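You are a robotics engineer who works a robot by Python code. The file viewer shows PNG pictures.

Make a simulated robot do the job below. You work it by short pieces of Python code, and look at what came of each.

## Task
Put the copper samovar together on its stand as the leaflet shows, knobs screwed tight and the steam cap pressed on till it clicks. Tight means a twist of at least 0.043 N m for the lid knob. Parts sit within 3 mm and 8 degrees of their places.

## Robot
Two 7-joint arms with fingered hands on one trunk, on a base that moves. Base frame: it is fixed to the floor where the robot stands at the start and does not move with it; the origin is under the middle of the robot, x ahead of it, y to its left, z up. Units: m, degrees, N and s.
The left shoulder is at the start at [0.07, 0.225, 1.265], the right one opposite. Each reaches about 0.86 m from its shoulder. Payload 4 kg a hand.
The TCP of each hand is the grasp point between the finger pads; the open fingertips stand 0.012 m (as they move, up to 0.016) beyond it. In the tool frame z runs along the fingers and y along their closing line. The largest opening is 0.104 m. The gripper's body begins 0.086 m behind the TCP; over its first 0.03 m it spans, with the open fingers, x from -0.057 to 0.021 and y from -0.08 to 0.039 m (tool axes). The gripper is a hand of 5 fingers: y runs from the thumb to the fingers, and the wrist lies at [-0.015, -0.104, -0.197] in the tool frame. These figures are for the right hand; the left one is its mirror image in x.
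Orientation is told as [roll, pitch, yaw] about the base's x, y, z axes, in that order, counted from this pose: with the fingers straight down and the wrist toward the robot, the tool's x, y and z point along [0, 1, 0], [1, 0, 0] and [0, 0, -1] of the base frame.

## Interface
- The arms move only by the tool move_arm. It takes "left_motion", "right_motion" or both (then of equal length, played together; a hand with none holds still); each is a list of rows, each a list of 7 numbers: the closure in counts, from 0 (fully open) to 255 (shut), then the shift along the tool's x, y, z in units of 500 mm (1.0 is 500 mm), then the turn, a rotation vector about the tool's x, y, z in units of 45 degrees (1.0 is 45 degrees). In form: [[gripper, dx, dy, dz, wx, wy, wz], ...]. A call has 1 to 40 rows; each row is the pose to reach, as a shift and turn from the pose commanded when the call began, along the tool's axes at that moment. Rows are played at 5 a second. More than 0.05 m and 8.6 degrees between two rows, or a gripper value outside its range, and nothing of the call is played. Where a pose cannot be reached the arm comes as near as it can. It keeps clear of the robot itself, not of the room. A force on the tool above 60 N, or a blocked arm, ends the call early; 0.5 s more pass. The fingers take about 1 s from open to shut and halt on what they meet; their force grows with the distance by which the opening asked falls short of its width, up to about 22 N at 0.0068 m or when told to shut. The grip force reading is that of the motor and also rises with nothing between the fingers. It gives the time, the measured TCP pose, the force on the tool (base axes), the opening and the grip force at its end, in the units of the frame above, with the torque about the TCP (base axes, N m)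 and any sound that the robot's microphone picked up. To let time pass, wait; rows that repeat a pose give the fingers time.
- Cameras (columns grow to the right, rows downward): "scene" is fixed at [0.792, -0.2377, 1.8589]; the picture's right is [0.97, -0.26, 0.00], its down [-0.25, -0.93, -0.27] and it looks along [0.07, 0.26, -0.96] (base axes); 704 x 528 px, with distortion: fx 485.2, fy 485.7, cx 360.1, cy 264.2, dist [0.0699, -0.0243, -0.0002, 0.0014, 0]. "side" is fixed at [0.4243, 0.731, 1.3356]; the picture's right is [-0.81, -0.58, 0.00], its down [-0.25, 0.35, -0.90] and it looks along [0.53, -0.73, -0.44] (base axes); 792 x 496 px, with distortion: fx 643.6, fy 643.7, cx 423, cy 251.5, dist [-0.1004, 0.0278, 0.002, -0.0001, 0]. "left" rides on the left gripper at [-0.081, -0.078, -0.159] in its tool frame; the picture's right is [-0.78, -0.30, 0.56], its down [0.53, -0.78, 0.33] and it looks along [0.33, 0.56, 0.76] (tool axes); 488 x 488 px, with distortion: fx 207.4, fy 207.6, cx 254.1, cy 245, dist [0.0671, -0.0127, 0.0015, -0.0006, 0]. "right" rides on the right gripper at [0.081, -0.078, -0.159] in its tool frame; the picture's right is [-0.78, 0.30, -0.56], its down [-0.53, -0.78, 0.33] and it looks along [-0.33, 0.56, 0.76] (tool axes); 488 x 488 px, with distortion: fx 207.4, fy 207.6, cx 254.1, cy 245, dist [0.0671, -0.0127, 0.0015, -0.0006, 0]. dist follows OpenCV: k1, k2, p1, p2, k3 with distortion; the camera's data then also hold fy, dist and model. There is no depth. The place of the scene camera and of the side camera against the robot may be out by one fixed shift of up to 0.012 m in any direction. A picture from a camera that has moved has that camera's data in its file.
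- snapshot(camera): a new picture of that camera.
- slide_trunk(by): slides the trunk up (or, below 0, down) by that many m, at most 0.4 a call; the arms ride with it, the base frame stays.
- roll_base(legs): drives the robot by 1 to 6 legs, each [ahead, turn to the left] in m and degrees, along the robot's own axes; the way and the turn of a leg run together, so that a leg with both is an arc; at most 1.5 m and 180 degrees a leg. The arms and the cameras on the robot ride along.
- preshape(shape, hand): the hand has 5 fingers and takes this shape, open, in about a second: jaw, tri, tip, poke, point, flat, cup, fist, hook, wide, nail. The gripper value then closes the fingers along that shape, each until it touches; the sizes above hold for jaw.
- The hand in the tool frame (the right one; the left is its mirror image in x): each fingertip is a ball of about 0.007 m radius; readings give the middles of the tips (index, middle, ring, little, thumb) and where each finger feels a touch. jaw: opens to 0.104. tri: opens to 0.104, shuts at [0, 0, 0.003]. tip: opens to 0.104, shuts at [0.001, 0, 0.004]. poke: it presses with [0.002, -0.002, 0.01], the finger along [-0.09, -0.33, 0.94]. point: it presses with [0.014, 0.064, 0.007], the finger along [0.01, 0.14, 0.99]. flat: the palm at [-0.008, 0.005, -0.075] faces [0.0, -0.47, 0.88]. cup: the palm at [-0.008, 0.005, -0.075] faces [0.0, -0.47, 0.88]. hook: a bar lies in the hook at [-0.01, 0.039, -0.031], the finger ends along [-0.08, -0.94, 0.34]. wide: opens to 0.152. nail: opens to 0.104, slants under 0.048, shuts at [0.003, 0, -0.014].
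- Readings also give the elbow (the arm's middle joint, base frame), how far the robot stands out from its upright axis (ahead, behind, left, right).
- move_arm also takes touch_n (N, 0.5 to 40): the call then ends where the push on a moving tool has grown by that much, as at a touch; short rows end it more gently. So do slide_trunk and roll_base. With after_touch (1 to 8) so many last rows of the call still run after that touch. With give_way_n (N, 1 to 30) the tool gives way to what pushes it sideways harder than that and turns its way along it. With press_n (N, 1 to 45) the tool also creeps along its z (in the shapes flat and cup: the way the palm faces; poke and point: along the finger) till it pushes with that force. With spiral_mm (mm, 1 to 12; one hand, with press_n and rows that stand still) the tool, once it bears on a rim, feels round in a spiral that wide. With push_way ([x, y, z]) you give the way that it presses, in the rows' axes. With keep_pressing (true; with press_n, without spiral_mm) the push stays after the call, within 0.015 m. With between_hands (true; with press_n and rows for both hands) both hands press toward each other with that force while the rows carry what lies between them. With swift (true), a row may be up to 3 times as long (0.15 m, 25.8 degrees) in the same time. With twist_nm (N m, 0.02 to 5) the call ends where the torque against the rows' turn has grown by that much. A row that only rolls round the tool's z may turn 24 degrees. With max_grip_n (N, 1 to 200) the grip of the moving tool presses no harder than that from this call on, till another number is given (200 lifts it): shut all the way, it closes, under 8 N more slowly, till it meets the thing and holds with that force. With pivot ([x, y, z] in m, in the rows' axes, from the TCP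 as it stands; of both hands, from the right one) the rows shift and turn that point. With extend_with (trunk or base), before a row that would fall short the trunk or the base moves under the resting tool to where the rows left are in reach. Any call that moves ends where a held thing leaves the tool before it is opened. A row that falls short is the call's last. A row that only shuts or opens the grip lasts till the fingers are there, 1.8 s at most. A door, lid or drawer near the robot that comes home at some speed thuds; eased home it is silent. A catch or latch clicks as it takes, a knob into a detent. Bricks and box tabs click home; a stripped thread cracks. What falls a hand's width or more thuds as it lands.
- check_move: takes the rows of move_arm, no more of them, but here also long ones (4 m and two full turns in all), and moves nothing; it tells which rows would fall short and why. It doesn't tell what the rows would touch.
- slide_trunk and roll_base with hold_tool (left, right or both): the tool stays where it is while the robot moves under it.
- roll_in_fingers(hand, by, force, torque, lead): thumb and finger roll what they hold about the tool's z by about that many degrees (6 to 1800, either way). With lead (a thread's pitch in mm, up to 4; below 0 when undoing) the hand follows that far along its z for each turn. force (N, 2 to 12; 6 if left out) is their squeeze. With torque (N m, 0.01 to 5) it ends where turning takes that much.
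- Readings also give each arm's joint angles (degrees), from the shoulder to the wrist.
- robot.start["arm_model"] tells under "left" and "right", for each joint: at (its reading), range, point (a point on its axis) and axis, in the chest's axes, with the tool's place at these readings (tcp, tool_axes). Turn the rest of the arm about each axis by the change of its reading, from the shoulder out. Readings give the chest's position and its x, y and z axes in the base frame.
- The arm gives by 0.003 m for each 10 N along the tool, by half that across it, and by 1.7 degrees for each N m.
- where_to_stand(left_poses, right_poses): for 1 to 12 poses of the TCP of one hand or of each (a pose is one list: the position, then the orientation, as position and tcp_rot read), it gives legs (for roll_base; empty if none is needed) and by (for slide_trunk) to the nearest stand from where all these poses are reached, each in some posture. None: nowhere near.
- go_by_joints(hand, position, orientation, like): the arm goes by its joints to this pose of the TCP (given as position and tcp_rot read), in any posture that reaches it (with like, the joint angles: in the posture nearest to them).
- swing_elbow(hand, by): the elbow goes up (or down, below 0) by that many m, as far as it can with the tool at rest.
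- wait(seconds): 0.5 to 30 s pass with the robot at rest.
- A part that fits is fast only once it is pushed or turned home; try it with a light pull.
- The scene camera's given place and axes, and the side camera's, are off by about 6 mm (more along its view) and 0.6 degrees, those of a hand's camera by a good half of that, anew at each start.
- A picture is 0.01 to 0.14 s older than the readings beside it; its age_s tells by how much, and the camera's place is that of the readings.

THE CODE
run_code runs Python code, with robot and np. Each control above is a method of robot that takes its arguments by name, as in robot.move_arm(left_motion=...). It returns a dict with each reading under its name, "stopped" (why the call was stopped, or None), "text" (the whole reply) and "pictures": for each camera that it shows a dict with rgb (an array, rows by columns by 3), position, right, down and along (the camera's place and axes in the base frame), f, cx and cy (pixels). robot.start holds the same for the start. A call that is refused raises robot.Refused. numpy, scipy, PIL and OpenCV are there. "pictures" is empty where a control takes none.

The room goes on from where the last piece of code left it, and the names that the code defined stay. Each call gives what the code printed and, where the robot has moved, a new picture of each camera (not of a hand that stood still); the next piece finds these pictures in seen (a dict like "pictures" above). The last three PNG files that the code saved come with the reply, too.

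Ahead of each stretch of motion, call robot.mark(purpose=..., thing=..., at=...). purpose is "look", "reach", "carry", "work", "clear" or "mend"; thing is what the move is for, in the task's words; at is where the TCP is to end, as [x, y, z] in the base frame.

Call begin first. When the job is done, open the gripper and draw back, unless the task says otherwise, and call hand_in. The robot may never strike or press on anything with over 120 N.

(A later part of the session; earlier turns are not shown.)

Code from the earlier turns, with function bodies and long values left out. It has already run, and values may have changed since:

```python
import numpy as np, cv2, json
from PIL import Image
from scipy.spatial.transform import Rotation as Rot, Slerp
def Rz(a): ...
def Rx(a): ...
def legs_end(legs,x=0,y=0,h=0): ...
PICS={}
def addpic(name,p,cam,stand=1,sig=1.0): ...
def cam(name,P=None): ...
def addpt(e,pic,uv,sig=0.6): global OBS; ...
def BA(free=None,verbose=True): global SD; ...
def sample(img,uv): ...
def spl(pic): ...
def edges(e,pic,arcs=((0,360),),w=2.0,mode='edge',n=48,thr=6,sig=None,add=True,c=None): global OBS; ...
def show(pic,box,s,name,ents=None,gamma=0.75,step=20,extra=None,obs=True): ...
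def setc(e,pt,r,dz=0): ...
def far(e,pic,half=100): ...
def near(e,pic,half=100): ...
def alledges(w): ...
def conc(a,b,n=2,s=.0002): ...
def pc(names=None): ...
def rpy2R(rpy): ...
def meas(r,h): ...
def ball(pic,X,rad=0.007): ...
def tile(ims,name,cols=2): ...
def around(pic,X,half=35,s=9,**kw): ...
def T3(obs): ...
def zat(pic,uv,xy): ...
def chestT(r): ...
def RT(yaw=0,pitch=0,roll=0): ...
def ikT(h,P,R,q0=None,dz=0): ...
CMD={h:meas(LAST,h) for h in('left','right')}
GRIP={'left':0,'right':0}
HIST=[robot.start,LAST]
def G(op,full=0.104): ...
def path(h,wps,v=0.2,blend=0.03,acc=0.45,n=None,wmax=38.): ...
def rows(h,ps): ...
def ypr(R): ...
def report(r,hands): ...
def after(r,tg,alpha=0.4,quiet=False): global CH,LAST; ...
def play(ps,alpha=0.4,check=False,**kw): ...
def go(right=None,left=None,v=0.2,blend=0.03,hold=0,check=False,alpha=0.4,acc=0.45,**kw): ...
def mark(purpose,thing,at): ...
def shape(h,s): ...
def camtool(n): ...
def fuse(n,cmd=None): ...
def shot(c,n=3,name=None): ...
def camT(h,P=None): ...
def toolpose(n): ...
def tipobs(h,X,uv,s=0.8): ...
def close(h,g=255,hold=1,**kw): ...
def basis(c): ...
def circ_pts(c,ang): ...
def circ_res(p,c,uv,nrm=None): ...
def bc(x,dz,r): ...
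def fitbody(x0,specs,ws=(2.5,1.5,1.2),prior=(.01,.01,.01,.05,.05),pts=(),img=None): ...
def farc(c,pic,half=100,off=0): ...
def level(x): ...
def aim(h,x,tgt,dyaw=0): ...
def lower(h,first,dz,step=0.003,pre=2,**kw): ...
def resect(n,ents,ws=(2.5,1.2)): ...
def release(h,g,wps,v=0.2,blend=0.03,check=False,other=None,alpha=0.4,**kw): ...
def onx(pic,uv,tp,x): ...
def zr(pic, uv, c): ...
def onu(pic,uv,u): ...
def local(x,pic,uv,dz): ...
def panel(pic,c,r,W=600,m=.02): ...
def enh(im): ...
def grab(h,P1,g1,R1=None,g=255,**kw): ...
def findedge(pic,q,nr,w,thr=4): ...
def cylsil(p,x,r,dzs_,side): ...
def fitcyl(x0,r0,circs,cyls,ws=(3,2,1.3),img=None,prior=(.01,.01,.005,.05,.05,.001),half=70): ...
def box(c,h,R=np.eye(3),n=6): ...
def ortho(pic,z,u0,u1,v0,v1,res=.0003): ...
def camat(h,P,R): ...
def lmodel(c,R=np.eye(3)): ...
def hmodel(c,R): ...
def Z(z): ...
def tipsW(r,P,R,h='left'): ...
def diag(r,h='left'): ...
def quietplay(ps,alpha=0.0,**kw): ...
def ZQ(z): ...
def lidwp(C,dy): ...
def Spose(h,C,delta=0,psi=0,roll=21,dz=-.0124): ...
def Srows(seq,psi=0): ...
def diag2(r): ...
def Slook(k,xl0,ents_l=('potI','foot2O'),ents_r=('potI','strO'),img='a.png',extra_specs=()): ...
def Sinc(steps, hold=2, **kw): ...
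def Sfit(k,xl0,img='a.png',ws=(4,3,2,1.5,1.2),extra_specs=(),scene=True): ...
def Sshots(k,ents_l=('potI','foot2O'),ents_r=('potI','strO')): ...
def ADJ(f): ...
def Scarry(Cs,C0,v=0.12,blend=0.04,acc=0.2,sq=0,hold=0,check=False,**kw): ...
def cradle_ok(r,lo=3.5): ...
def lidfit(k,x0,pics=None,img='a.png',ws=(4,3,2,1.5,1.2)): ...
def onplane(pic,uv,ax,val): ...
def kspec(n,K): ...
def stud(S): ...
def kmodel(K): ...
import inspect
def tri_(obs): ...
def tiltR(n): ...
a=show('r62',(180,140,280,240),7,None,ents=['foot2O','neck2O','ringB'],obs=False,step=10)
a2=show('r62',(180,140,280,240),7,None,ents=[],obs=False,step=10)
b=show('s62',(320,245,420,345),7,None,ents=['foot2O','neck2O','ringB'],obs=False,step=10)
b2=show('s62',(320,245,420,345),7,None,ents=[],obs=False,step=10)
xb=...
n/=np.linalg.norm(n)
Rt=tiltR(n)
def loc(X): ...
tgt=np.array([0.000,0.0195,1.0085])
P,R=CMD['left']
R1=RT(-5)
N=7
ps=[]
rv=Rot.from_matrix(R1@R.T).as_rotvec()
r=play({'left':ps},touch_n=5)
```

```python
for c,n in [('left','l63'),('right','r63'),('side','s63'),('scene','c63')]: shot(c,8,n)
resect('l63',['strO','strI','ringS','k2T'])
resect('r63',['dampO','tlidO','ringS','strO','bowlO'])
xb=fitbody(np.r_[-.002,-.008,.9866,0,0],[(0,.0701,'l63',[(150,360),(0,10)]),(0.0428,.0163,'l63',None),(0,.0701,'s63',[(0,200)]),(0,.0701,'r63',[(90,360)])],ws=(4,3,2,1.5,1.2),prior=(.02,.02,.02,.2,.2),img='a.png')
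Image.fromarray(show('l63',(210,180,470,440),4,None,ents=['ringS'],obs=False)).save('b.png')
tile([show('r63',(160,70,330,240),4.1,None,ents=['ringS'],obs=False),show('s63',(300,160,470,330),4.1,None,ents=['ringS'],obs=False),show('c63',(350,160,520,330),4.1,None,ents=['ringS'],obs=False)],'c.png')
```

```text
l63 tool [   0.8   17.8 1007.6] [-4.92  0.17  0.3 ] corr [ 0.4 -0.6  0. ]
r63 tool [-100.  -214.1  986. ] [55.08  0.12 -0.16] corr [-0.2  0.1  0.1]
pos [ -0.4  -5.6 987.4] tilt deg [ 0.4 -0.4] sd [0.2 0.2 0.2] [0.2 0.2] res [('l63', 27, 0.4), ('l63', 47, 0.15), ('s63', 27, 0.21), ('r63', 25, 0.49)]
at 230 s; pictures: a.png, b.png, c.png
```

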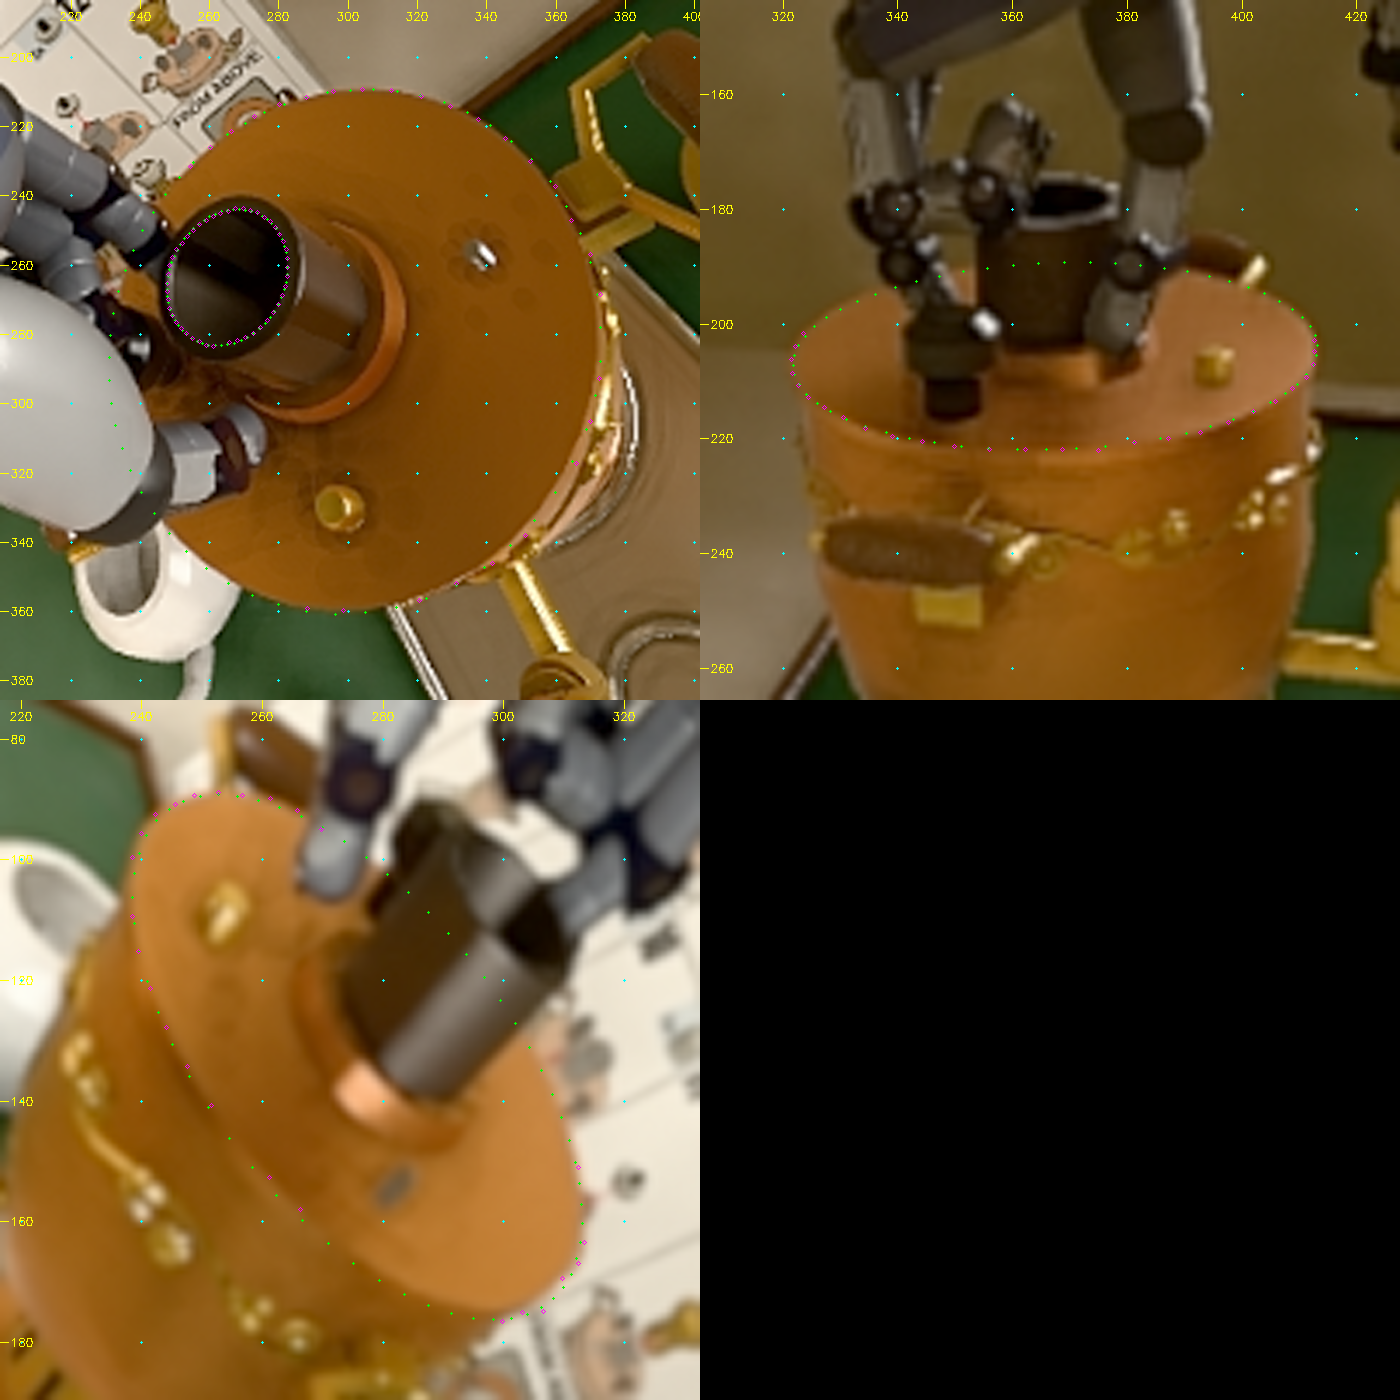

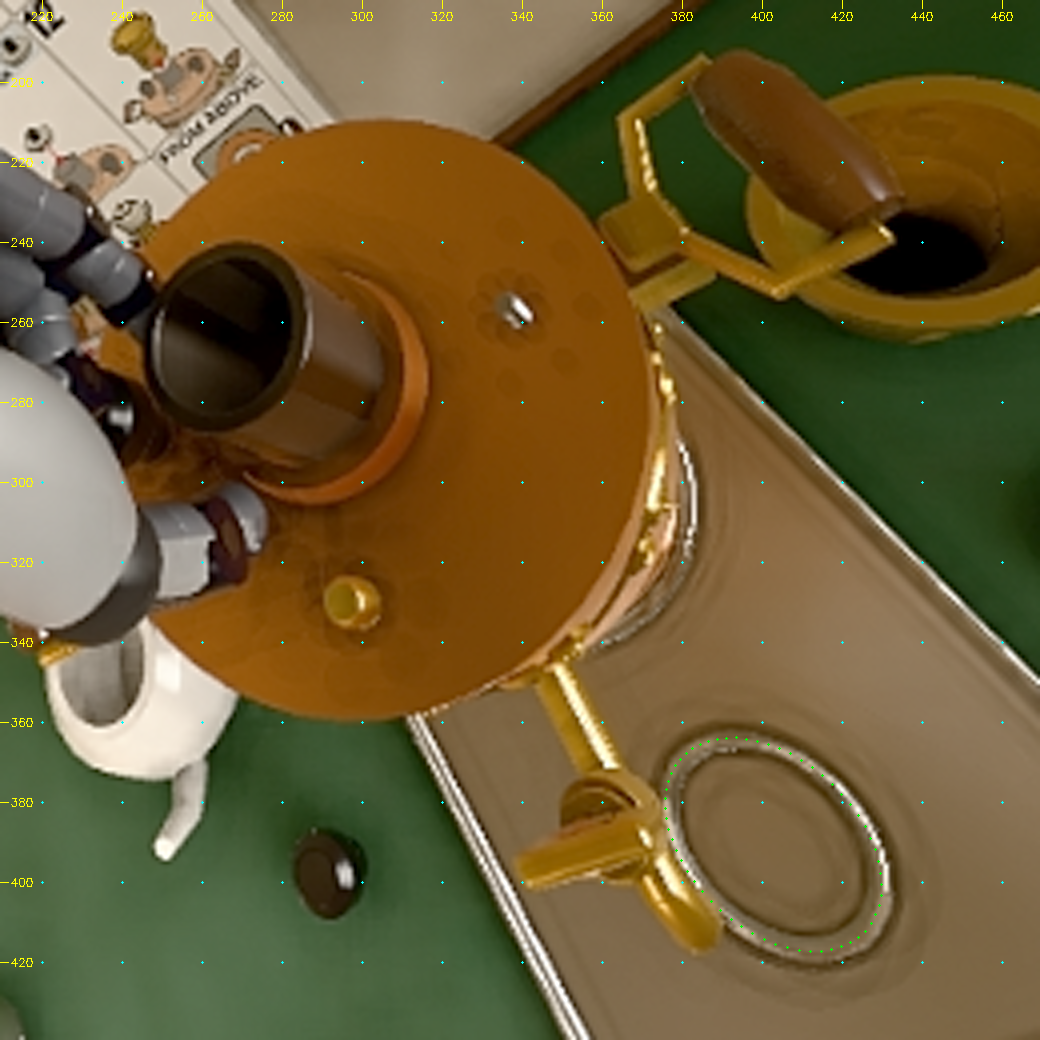

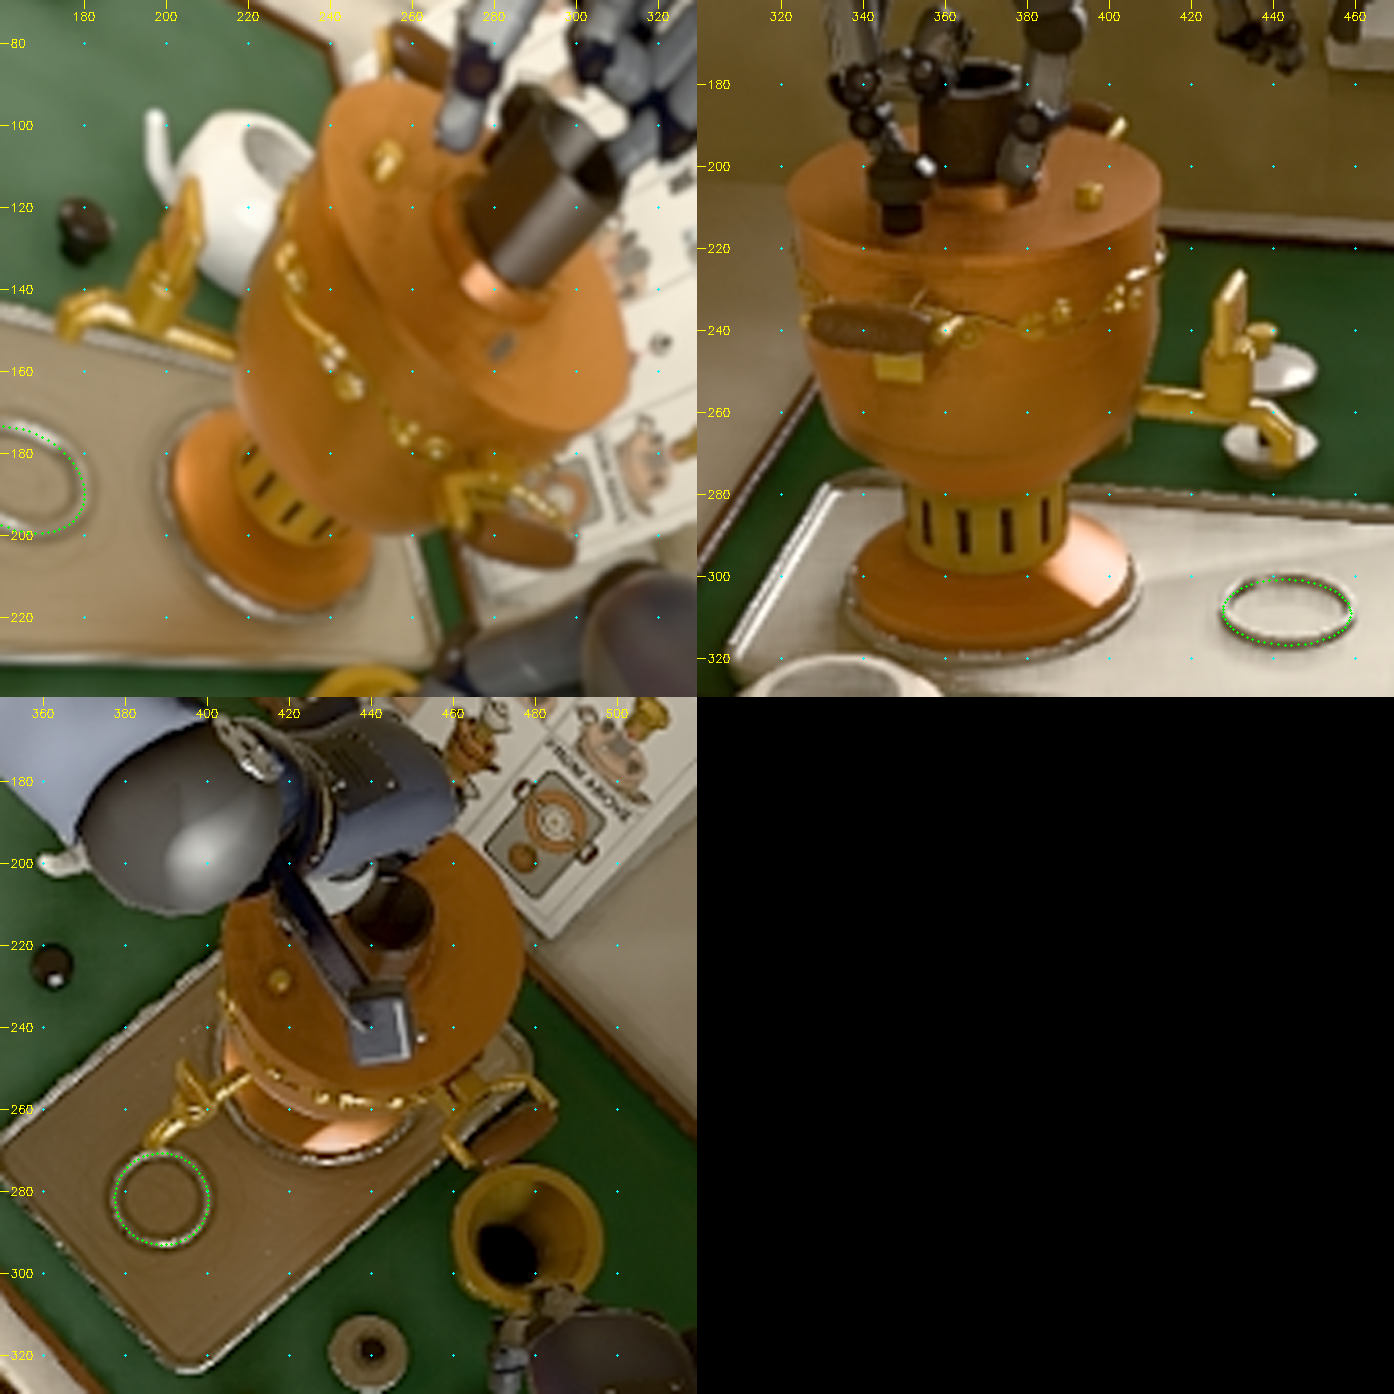

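```python
n=np.array([0,0,1.]);Rt=np.eye(3)
for nm,obs in [('spout',[('l63',(385.5,412.5)),('s63',(442.5,270)),('r63',(176,151)),('c63',(386.5,268))]),('vent',[('l63',(295.5,330)),('s63',(395,205.5)),('r63',(254.5,107)),('c63',(418,227.5))]),('stud',[('l63',(337,256)),('r63',(283,153)),('c63',(452.5,242))])]:
    X,e=T3(obs);print(nm,X,e,loc(X))
ims=[]
for p in ['l63']:
    for X in [np.array([-.1,0,.935]),np.array([-.008,-.083,.968])]:
        ims.append(around(p,X,40,8.7))
for p in ['l58']:
    for X in [np.array([-.1,-.008,.935]),np.array([-.002,-.085,.968])]:
        ims.append(around(p,X,40,8.7))
tile(ims,'a.png')
ims=[]
print([k for k in PICS if k[0] in 'sc'][-14:])
for p in ['s63','s58']:
    if p in PICS: ims.append(show(p,(310,170,460,330),4.6,None,ents=[],obs=False,step=10))
for p in ['c63','c58']:
    if p in PICS: ims.append(show(p,(360,170,510,330),4.6,None,ents=[],obs=False,step=10))
tile(ims,'b.png')
```

```text
spout [-0.1213  0.0054  0.8899] [0.0019, 0.0014, 0.0015, 0.0014] (array([-120.9,   11. ,  -97.5]), 174.8)
vent [-0.0469  0.0104  0.9949] [0.0011, 0.0002, 0.0012, 0.001] (array([-46.5,  16. ,   7.5]), 161.0)
stud [-0.0166 -0.0522  0.9963] [0.0009, 0.0009, 0.0004] (array([-16.2, -46.6,   8.9]), -109.1)
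['s55', 'c55', 's56', 'c56', 's58', 'c58', 's59', 's60', 's61', 'c61', 's62', 'c62', 's63', 'c63']
at 230 s; pictures: a.png, b.png
```

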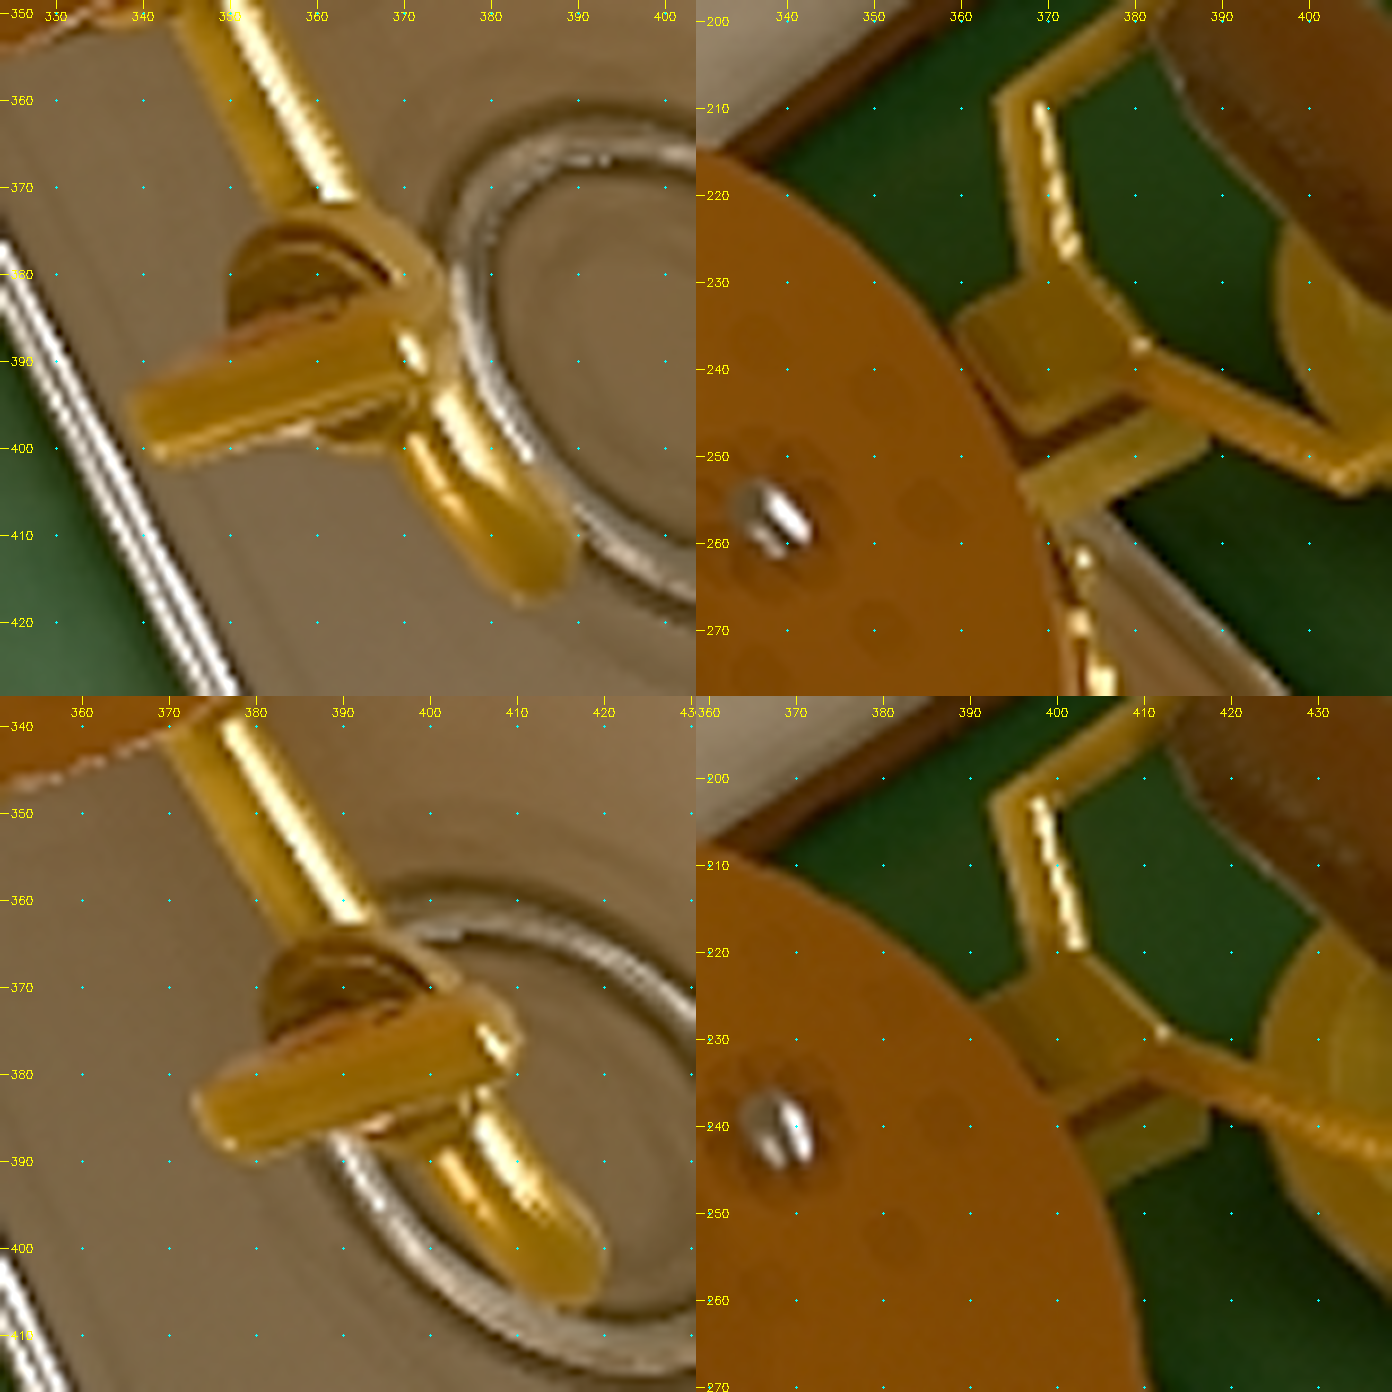

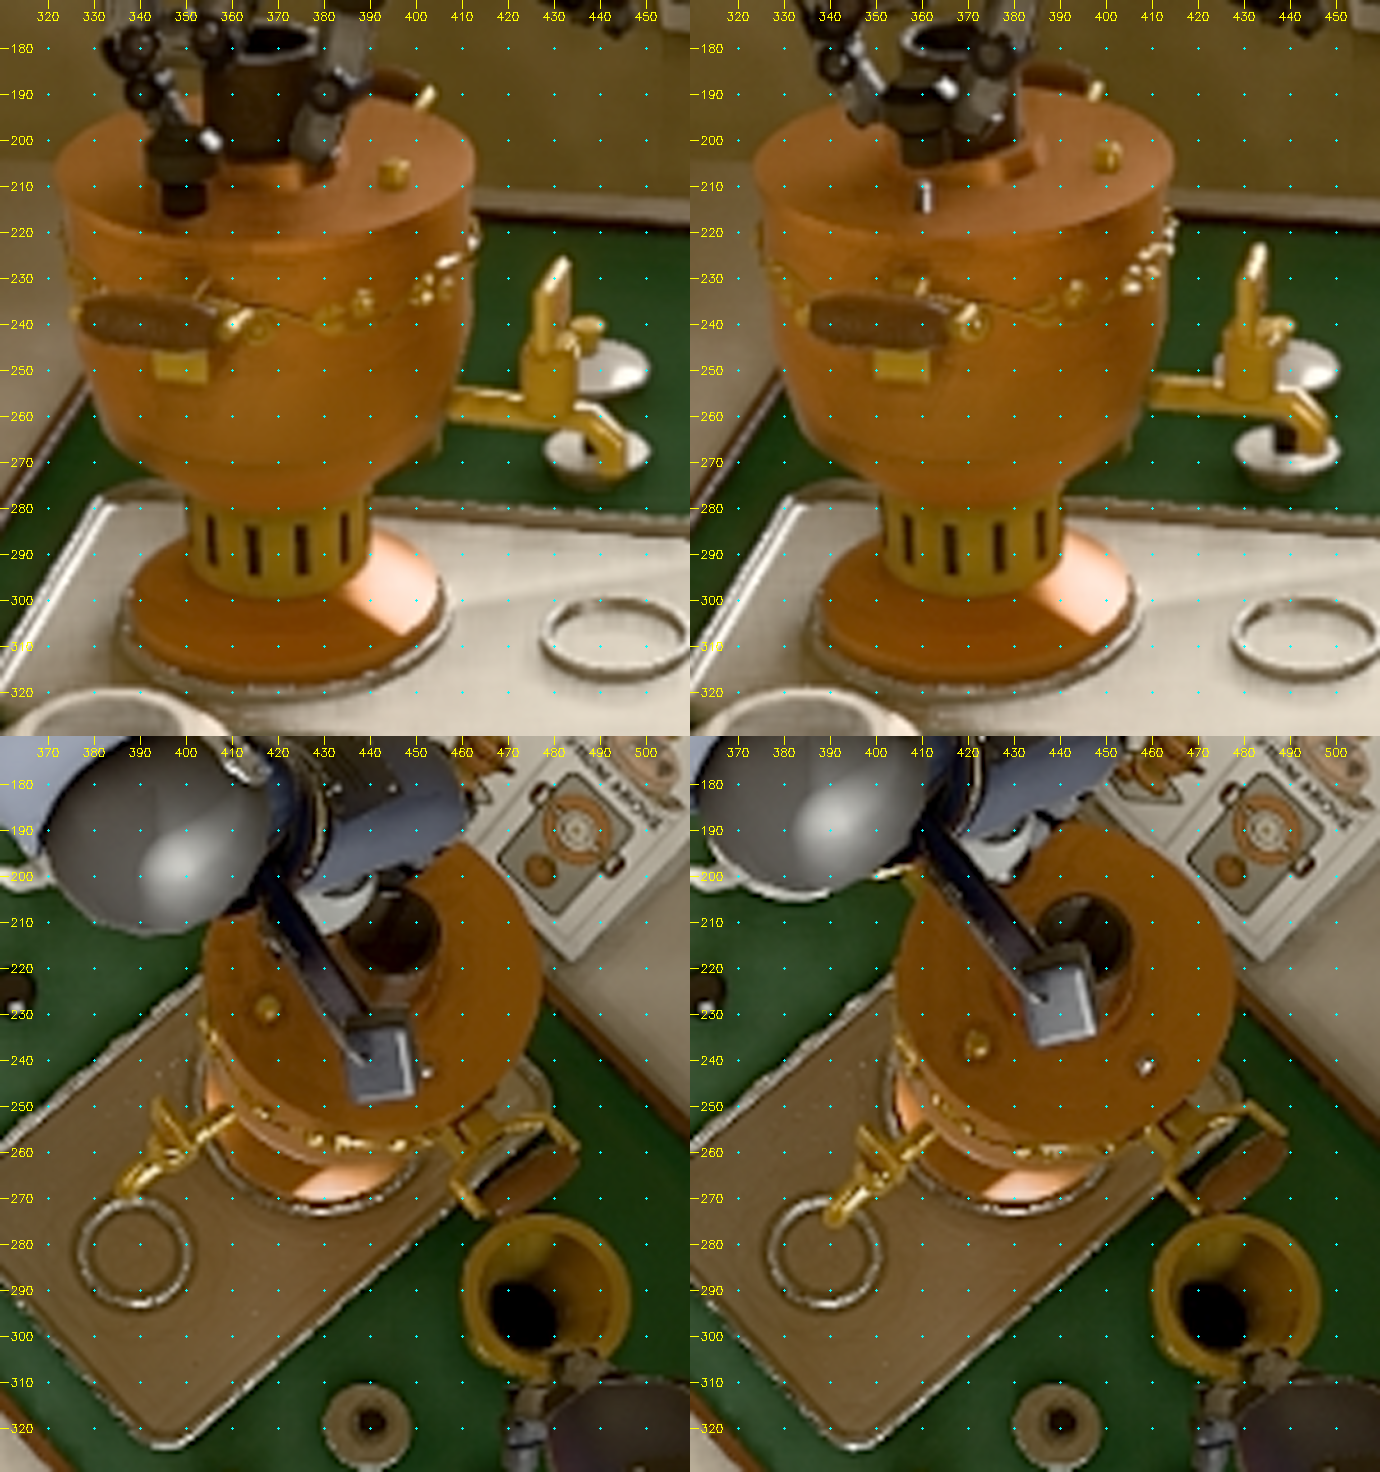

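```python
for i,r in enumerate(HIST):
    try:
        P,R=meas(r,'right')
    except Exception as e: continue
    if abs(P[1]+.116)<.03 and abs(P[0])<.04 and P[2]<1.06:
        print(i,r['t'],(P*1e3).round(1),ypr(R).round(1),r['right_shape'],r['right_opening'],r['right_gripper_force'],r.get('right_fingertips'),r.get('right_touch'),r['stopped'])
for i,r in enumerate(HIST[-12:]):
    P,R=meas(r,'left');print(r['t'],(P*1e3).round(1),ypr(R).round(1),r['left_shape'],r['left_opening'],r['left_gripper_force'],r['left_fingertips'][0],r['left_fingertips'][4],r.get('left_touch'),r['stopped'])
print([k for k in PICS if k[0]=='r'])
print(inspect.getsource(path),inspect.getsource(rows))
```

```text
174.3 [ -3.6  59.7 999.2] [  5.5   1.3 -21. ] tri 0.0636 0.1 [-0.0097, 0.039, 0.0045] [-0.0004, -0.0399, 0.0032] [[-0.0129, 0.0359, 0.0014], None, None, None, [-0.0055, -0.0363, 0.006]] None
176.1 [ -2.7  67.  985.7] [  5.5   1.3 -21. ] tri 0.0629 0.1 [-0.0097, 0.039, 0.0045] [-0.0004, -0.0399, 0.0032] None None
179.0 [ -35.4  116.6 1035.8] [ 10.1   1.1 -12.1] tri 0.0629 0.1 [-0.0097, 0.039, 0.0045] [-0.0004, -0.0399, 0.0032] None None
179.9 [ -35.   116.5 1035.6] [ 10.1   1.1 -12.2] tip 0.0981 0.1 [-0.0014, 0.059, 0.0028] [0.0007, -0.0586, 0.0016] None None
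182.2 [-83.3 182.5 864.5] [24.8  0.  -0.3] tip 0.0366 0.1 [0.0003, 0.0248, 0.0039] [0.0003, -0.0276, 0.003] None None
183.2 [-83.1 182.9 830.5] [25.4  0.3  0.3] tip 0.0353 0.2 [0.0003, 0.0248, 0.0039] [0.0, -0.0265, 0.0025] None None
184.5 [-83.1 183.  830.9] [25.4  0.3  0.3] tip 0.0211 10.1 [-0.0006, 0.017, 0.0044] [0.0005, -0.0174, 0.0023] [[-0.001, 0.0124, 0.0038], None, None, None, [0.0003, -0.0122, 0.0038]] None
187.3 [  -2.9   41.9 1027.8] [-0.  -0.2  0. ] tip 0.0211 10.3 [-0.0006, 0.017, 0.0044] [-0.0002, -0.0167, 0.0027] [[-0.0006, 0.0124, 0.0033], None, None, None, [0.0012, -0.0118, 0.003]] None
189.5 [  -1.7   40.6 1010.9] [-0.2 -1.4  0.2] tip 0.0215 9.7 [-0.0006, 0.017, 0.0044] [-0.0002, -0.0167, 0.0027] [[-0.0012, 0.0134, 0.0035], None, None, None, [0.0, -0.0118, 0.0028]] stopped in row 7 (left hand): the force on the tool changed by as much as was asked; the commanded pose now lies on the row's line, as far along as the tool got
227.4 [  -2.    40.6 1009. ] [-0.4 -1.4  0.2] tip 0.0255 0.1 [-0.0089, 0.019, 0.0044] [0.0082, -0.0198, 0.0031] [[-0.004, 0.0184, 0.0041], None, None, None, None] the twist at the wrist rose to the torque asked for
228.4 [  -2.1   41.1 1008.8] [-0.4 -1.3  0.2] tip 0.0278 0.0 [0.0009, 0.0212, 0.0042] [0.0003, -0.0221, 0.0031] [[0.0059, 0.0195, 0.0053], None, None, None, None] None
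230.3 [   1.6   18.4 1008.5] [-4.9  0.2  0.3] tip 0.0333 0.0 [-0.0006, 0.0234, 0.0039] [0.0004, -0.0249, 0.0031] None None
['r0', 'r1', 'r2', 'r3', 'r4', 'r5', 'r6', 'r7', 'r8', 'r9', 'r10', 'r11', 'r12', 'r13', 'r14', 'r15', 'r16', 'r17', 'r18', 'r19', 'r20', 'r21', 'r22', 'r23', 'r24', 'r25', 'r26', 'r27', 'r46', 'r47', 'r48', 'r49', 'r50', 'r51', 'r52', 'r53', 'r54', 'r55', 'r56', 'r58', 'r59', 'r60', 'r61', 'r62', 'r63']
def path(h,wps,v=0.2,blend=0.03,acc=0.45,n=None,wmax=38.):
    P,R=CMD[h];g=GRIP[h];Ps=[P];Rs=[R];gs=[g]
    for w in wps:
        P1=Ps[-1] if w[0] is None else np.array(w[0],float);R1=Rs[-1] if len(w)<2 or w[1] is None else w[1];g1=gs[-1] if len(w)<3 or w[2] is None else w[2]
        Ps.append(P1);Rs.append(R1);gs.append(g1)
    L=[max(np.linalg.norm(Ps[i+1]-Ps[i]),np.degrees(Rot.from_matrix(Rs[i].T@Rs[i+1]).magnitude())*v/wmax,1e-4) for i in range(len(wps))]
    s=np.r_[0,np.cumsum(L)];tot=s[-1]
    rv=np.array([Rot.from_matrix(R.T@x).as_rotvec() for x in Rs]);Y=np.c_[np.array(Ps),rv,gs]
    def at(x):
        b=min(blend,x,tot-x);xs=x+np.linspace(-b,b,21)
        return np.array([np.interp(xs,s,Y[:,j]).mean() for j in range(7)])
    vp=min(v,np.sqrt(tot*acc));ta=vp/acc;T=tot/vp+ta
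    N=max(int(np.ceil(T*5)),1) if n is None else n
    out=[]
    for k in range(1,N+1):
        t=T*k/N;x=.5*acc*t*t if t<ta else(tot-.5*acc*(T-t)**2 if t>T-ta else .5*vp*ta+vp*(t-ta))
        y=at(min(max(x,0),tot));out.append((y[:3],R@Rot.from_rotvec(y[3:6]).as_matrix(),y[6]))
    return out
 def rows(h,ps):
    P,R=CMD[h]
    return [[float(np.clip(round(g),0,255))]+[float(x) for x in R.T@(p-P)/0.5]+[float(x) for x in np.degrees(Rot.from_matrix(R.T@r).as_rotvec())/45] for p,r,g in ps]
at 230 s; pictures: none, as the robot has not moved
```

```python
for i,r in enumerate(HIST):
    if 70<r['t']<125:
        P,R=meas(r,'left');print(i,r['t'],(P*1e3).round(1),ypr(R).round(1),r['left_shape'],r['left_opening'],r['left_gripper_force'],r.get('left_touch'))
ims=[around(p,np.array([-.01,-.108,.975]),h,700/(2*h)) for p,h in[('l63',45),('r63',30),('c63',25),('s63',25)]]
tile(ims,'a.png')
```

```text
29 71.7 [-180.4  250.3  911.4] [-9.9 -0.2 -0.1] jaw 0.1038 0.1 None
30 74.2 [-179.3  251.4  911.6] [-9.9 -0.2 -0.1] jaw 0.1038 0.1 None
31 74.9 [-179.2  251.2  911.8] [-9.9 -0.2 -0. ] jaw 0.1038 0.1 None
32 79.0 [-169.6  352.   929.3] [-45.1   0.   -0.1] jaw 0.1038 0.1 None
33 79.9 [-169.6  351.6  929.4] [-45.1  -0.1  -0.1] jaw 0.1038 0.1 None
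34 83.8 [-168.3  352.2  929.7] [-45.1  -0.1   0. ] jaw 0.1038 0.0 None
35 85.1 [-167.9  352.3  929.5] [-45.1   0.   -0.1] jaw 0.1038 0.0 None
36 86.1 [-167.9  352.3  929.6] [-45.1  -0.1  -0.1] jaw 0.1038 0.0 None
37 90.2 [-167.9  352.2  929.6] [-45.1   0.   -0.1] jaw 0.1038 0.0 None
38 92.8 [-168.   352.4  929.5] [-45.1  -0.1  -0.1] jaw 0.1038 0.0 None
39 93.7 [-168.1  352.4  929.7] [-45.1  -0.1  -0.1] tri 0.1021 0.1 None
40 97.8 [-142.6  215.2  867.4] [-0.  11.8  0. ] tri 0.02 0.1 None
41 99.1 [-143.4  217.7  842.9] [-0.  11.9 -0. ] tri 0.02 0.2 None
42 100.2 [-145.3  217.9  843.7] [-0.  11.8  0. ] tri 0.0111 22.2 [[-0.0087, 0.0083, 0.0031], [0.0089, 0.0078, 0.0018], None, None, [-0.0002, -0.0084, 0.0028]]
43 105.0 [   0.6 -114.3 1005.2] [-89.5  12.2   0. ] tri 0.0106 22.7 [[-0.0092, 0.0088, 0.0026], [0.0096, 0.0079, 0.0036], None, None, [0.0002, -0.007, 0.0031]]
44 107.5 [  -0.1 -117.   980.2] [-90.   12.1   0.1] tri 0.0106 21.6 [[-0.0077, 0.0081, 0.0029], [0.0081, 0.0079, 0.0028], None, None, [-0.0016, -0.008, 0.0036]]
45 109.5 [  -0.4 -121.6 1029.2] [-90.   12.1   0.1] tri 0.0233 0.1 None
46 113.0 [ 30.2 290.1 858.3] [-68.    1.9   0. ] tri 0.0652 0.1 None
47 113.8 [ 29.1 289.4 835.4] [-68.    1.4   0.1] tri 0.0641 0.0 None
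48 115.1 [ 29.3 289.2 831.7] [-68.    1.3   0.2] tri 0.0643 0.0 [None, [0.0119, 0.0394, 0.0124], None, None, None]
49 116.7 [ 29.2 292.  830.8] [-67.9   0.   -0.2] tri 0.0423 22.1 [[-0.007, 0.0265, 0.0044], [0.0077, 0.0266, 0.0049], None, None, [0.0001, -0.0238, 0.0031]]
50 117.9 [ 29.2 288.8 843.6] [-68.    0.   -0.3] tri 0.0139 22.1 None
51 119.1 [ 28.8 289.2 843.7] [-68.    0.   -0.3] nail 0.0964 0.1 None
52 119.8 [ 27.9 292.7 843.4] [-68.    0.2   0.2] nail 0.0699 2.2 None
53 121.9 [ 30.  293.1 825.8] [-68.1   0.1  -0.1] nail 0.0638 0.0 [[-0.0025, 0.0399, 0.0069], None, None, None, None]
54 123.1 [ 28.2 293.6 826. ] [-68.    0.1  -0.1] nail 0.0588 7.4 None
55 124.1 [ 28.1 291.1 825.1] [-68.   -0.3   0.2] nail 0.0628 0.1 None
at 230 s; pictures: a.png
```

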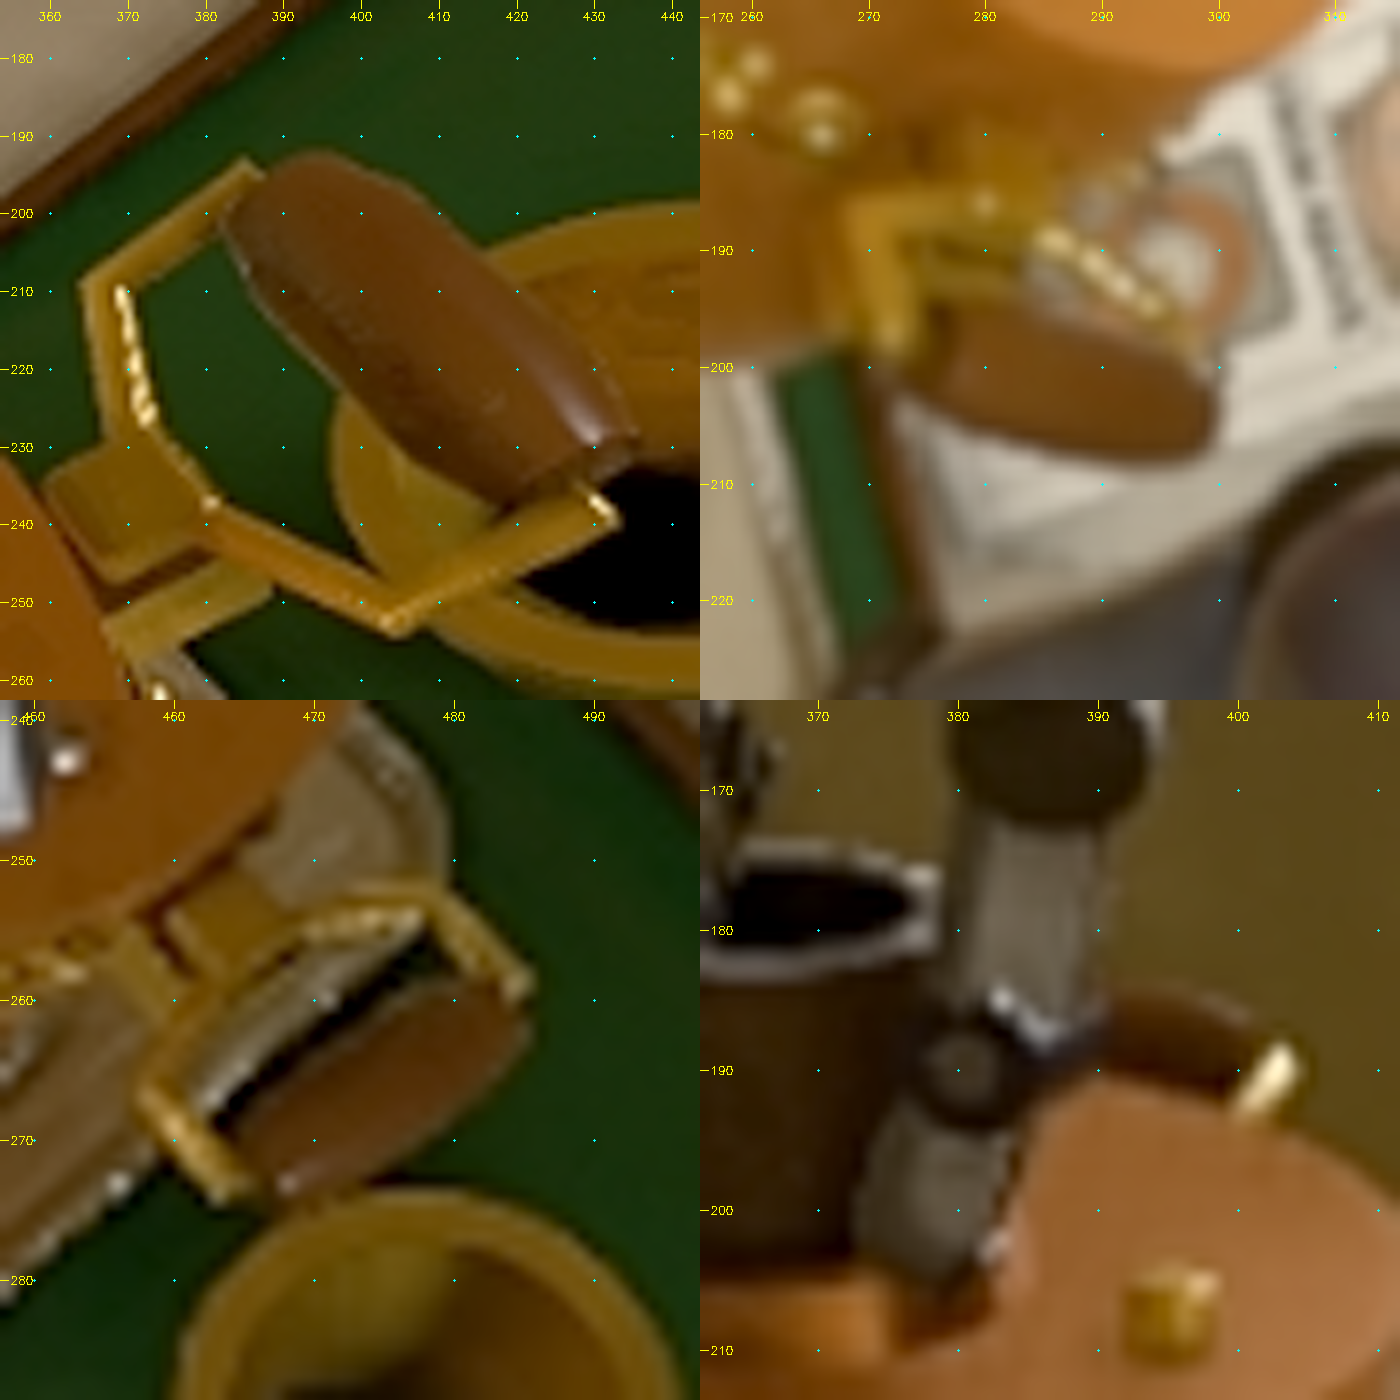

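```python
A,e=T3([('l63',(385,194.5)),('c63',(485,258.5)),('r63',(298,199))]);print(A,e)
B,e=T3([('l63',(431.5,237)),('c63',(464,274)),('r63',(272,198)),('s63',(403.5,189.5))]);print(B,e)
H=(A+B)/2;print(H,np.degrees(np.arctan2(*(A-B)[[1,0]])),np.linalg.norm(A-B))
AX=np.array([-.0004,-.0056,0])
K=AX+Rz(-19)@np.array([0,.049,0])+[0,0,1.0143];print(K)
def handle(H,yaw):
    Rr=Rz(yaw);t=np.radians(np.arange(0,360,15))
    return [H+ (Rr@np.c_[np.full(len(t),u),r*np.cos(t),r*np.sin(t)].T).T for u,r in[(-.025,.0055),(-.012,.008),(0,.0085),(.012,.008),(.025,.0055)]]
ims=[around(p,H,h,700/(2*h),extra=handle(H,-5.2)) for p,h in[('l63',45),('r63',30)]]
ims+=[around(p,K,h,700/(2*h),extra=kmodel(K),gamma=.5) for p,h in[('l63',30),('s63',20)]]
tile(ims,'a.png')
```

```text
[ 0.0099 -0.1118  0.9826] [0.0013, 0.0034, 0.0046]
[-0.0362 -0.1106  0.9764] [0.0012, 0.0004, 0.0009, 0.0001]
[-0.0132 -0.1112  0.9795] -1.4910935517129664 0.04653052761360009
[0.0156 0.0407 1.0143]
at 230 s; pictures: a.png
```

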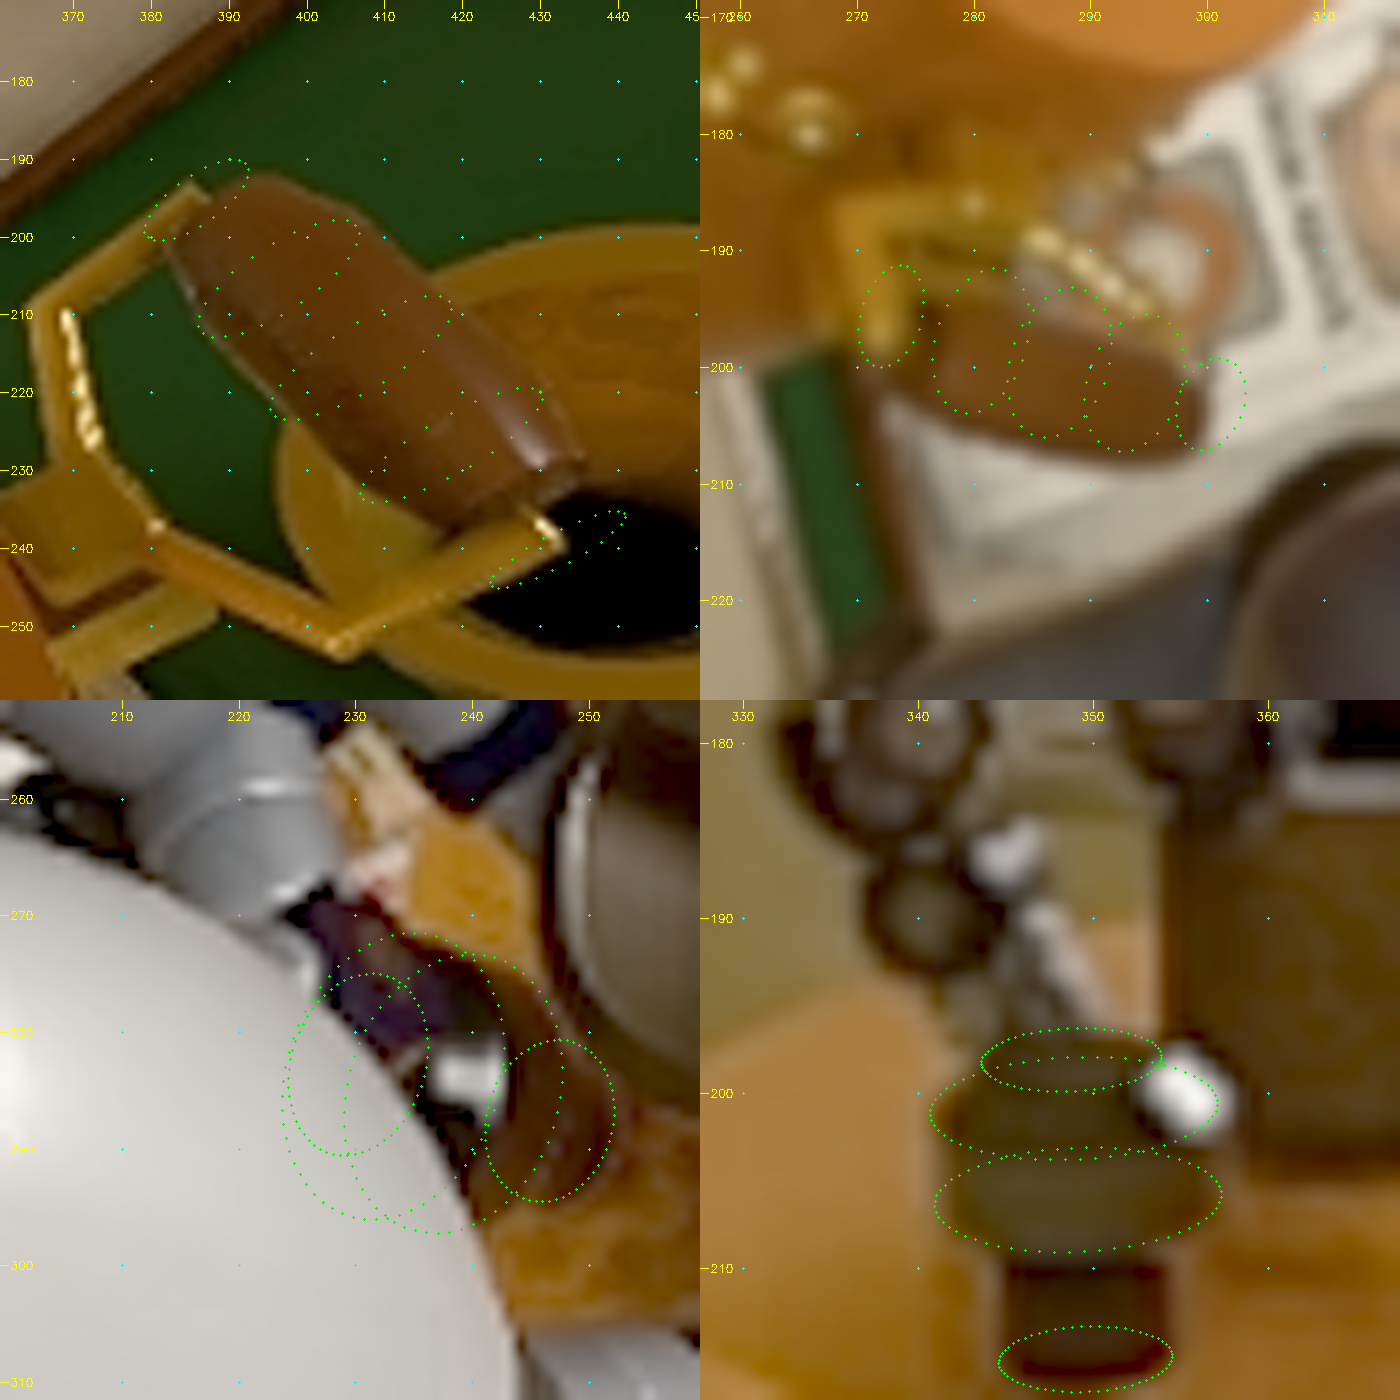

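```python
H=np.array([-.0115,-.1135,.9775]);K1=np.array([.0150,.0407,1.0140])
CMD['left']=toolpose('l63');CMD['right']=toolpose('r63')
Rr=RT(85,-22);zt=Rr[:,2];print(zt)
Pr=H-0.0035*zt
mark('mend','samovar body and lid (turn them back)',Pr)
Rl=RT(0)
kw=dict(right=[(Pr-0.04*zt,Rr,G(0.032)),(Pr,Rr,G(0.032))],left=[((.010,.023,1.009),RT(-3),G(0.042)),((K1[0],K1[1],1.009),Rl,G(0.036))],v=0.12,blend=0.012)
go(check=True,**kw)
```

```text
[ 0.0326  0.3732 -0.9272]
every row is in reach
left fingertips at the last pose, as now bent (base frame): [[1.043, 0.095, 1.007], [1.013, 0.091, 1.057], [1.004, 0.104, 1.066], [0.997, 0.113, 1.072], [0.999, 0.073, 1.007]]
right fingertips at the last pose, as now bent (base frame): [[1.051, -0.051, 0.985], [1.067, -0.044, 0.985], [1.1, -0.085, 1.03], [1.112, -0.084, 1.035], [1.074, -0.087, 0.969]]
at 230 s; pictures: scene, side
```

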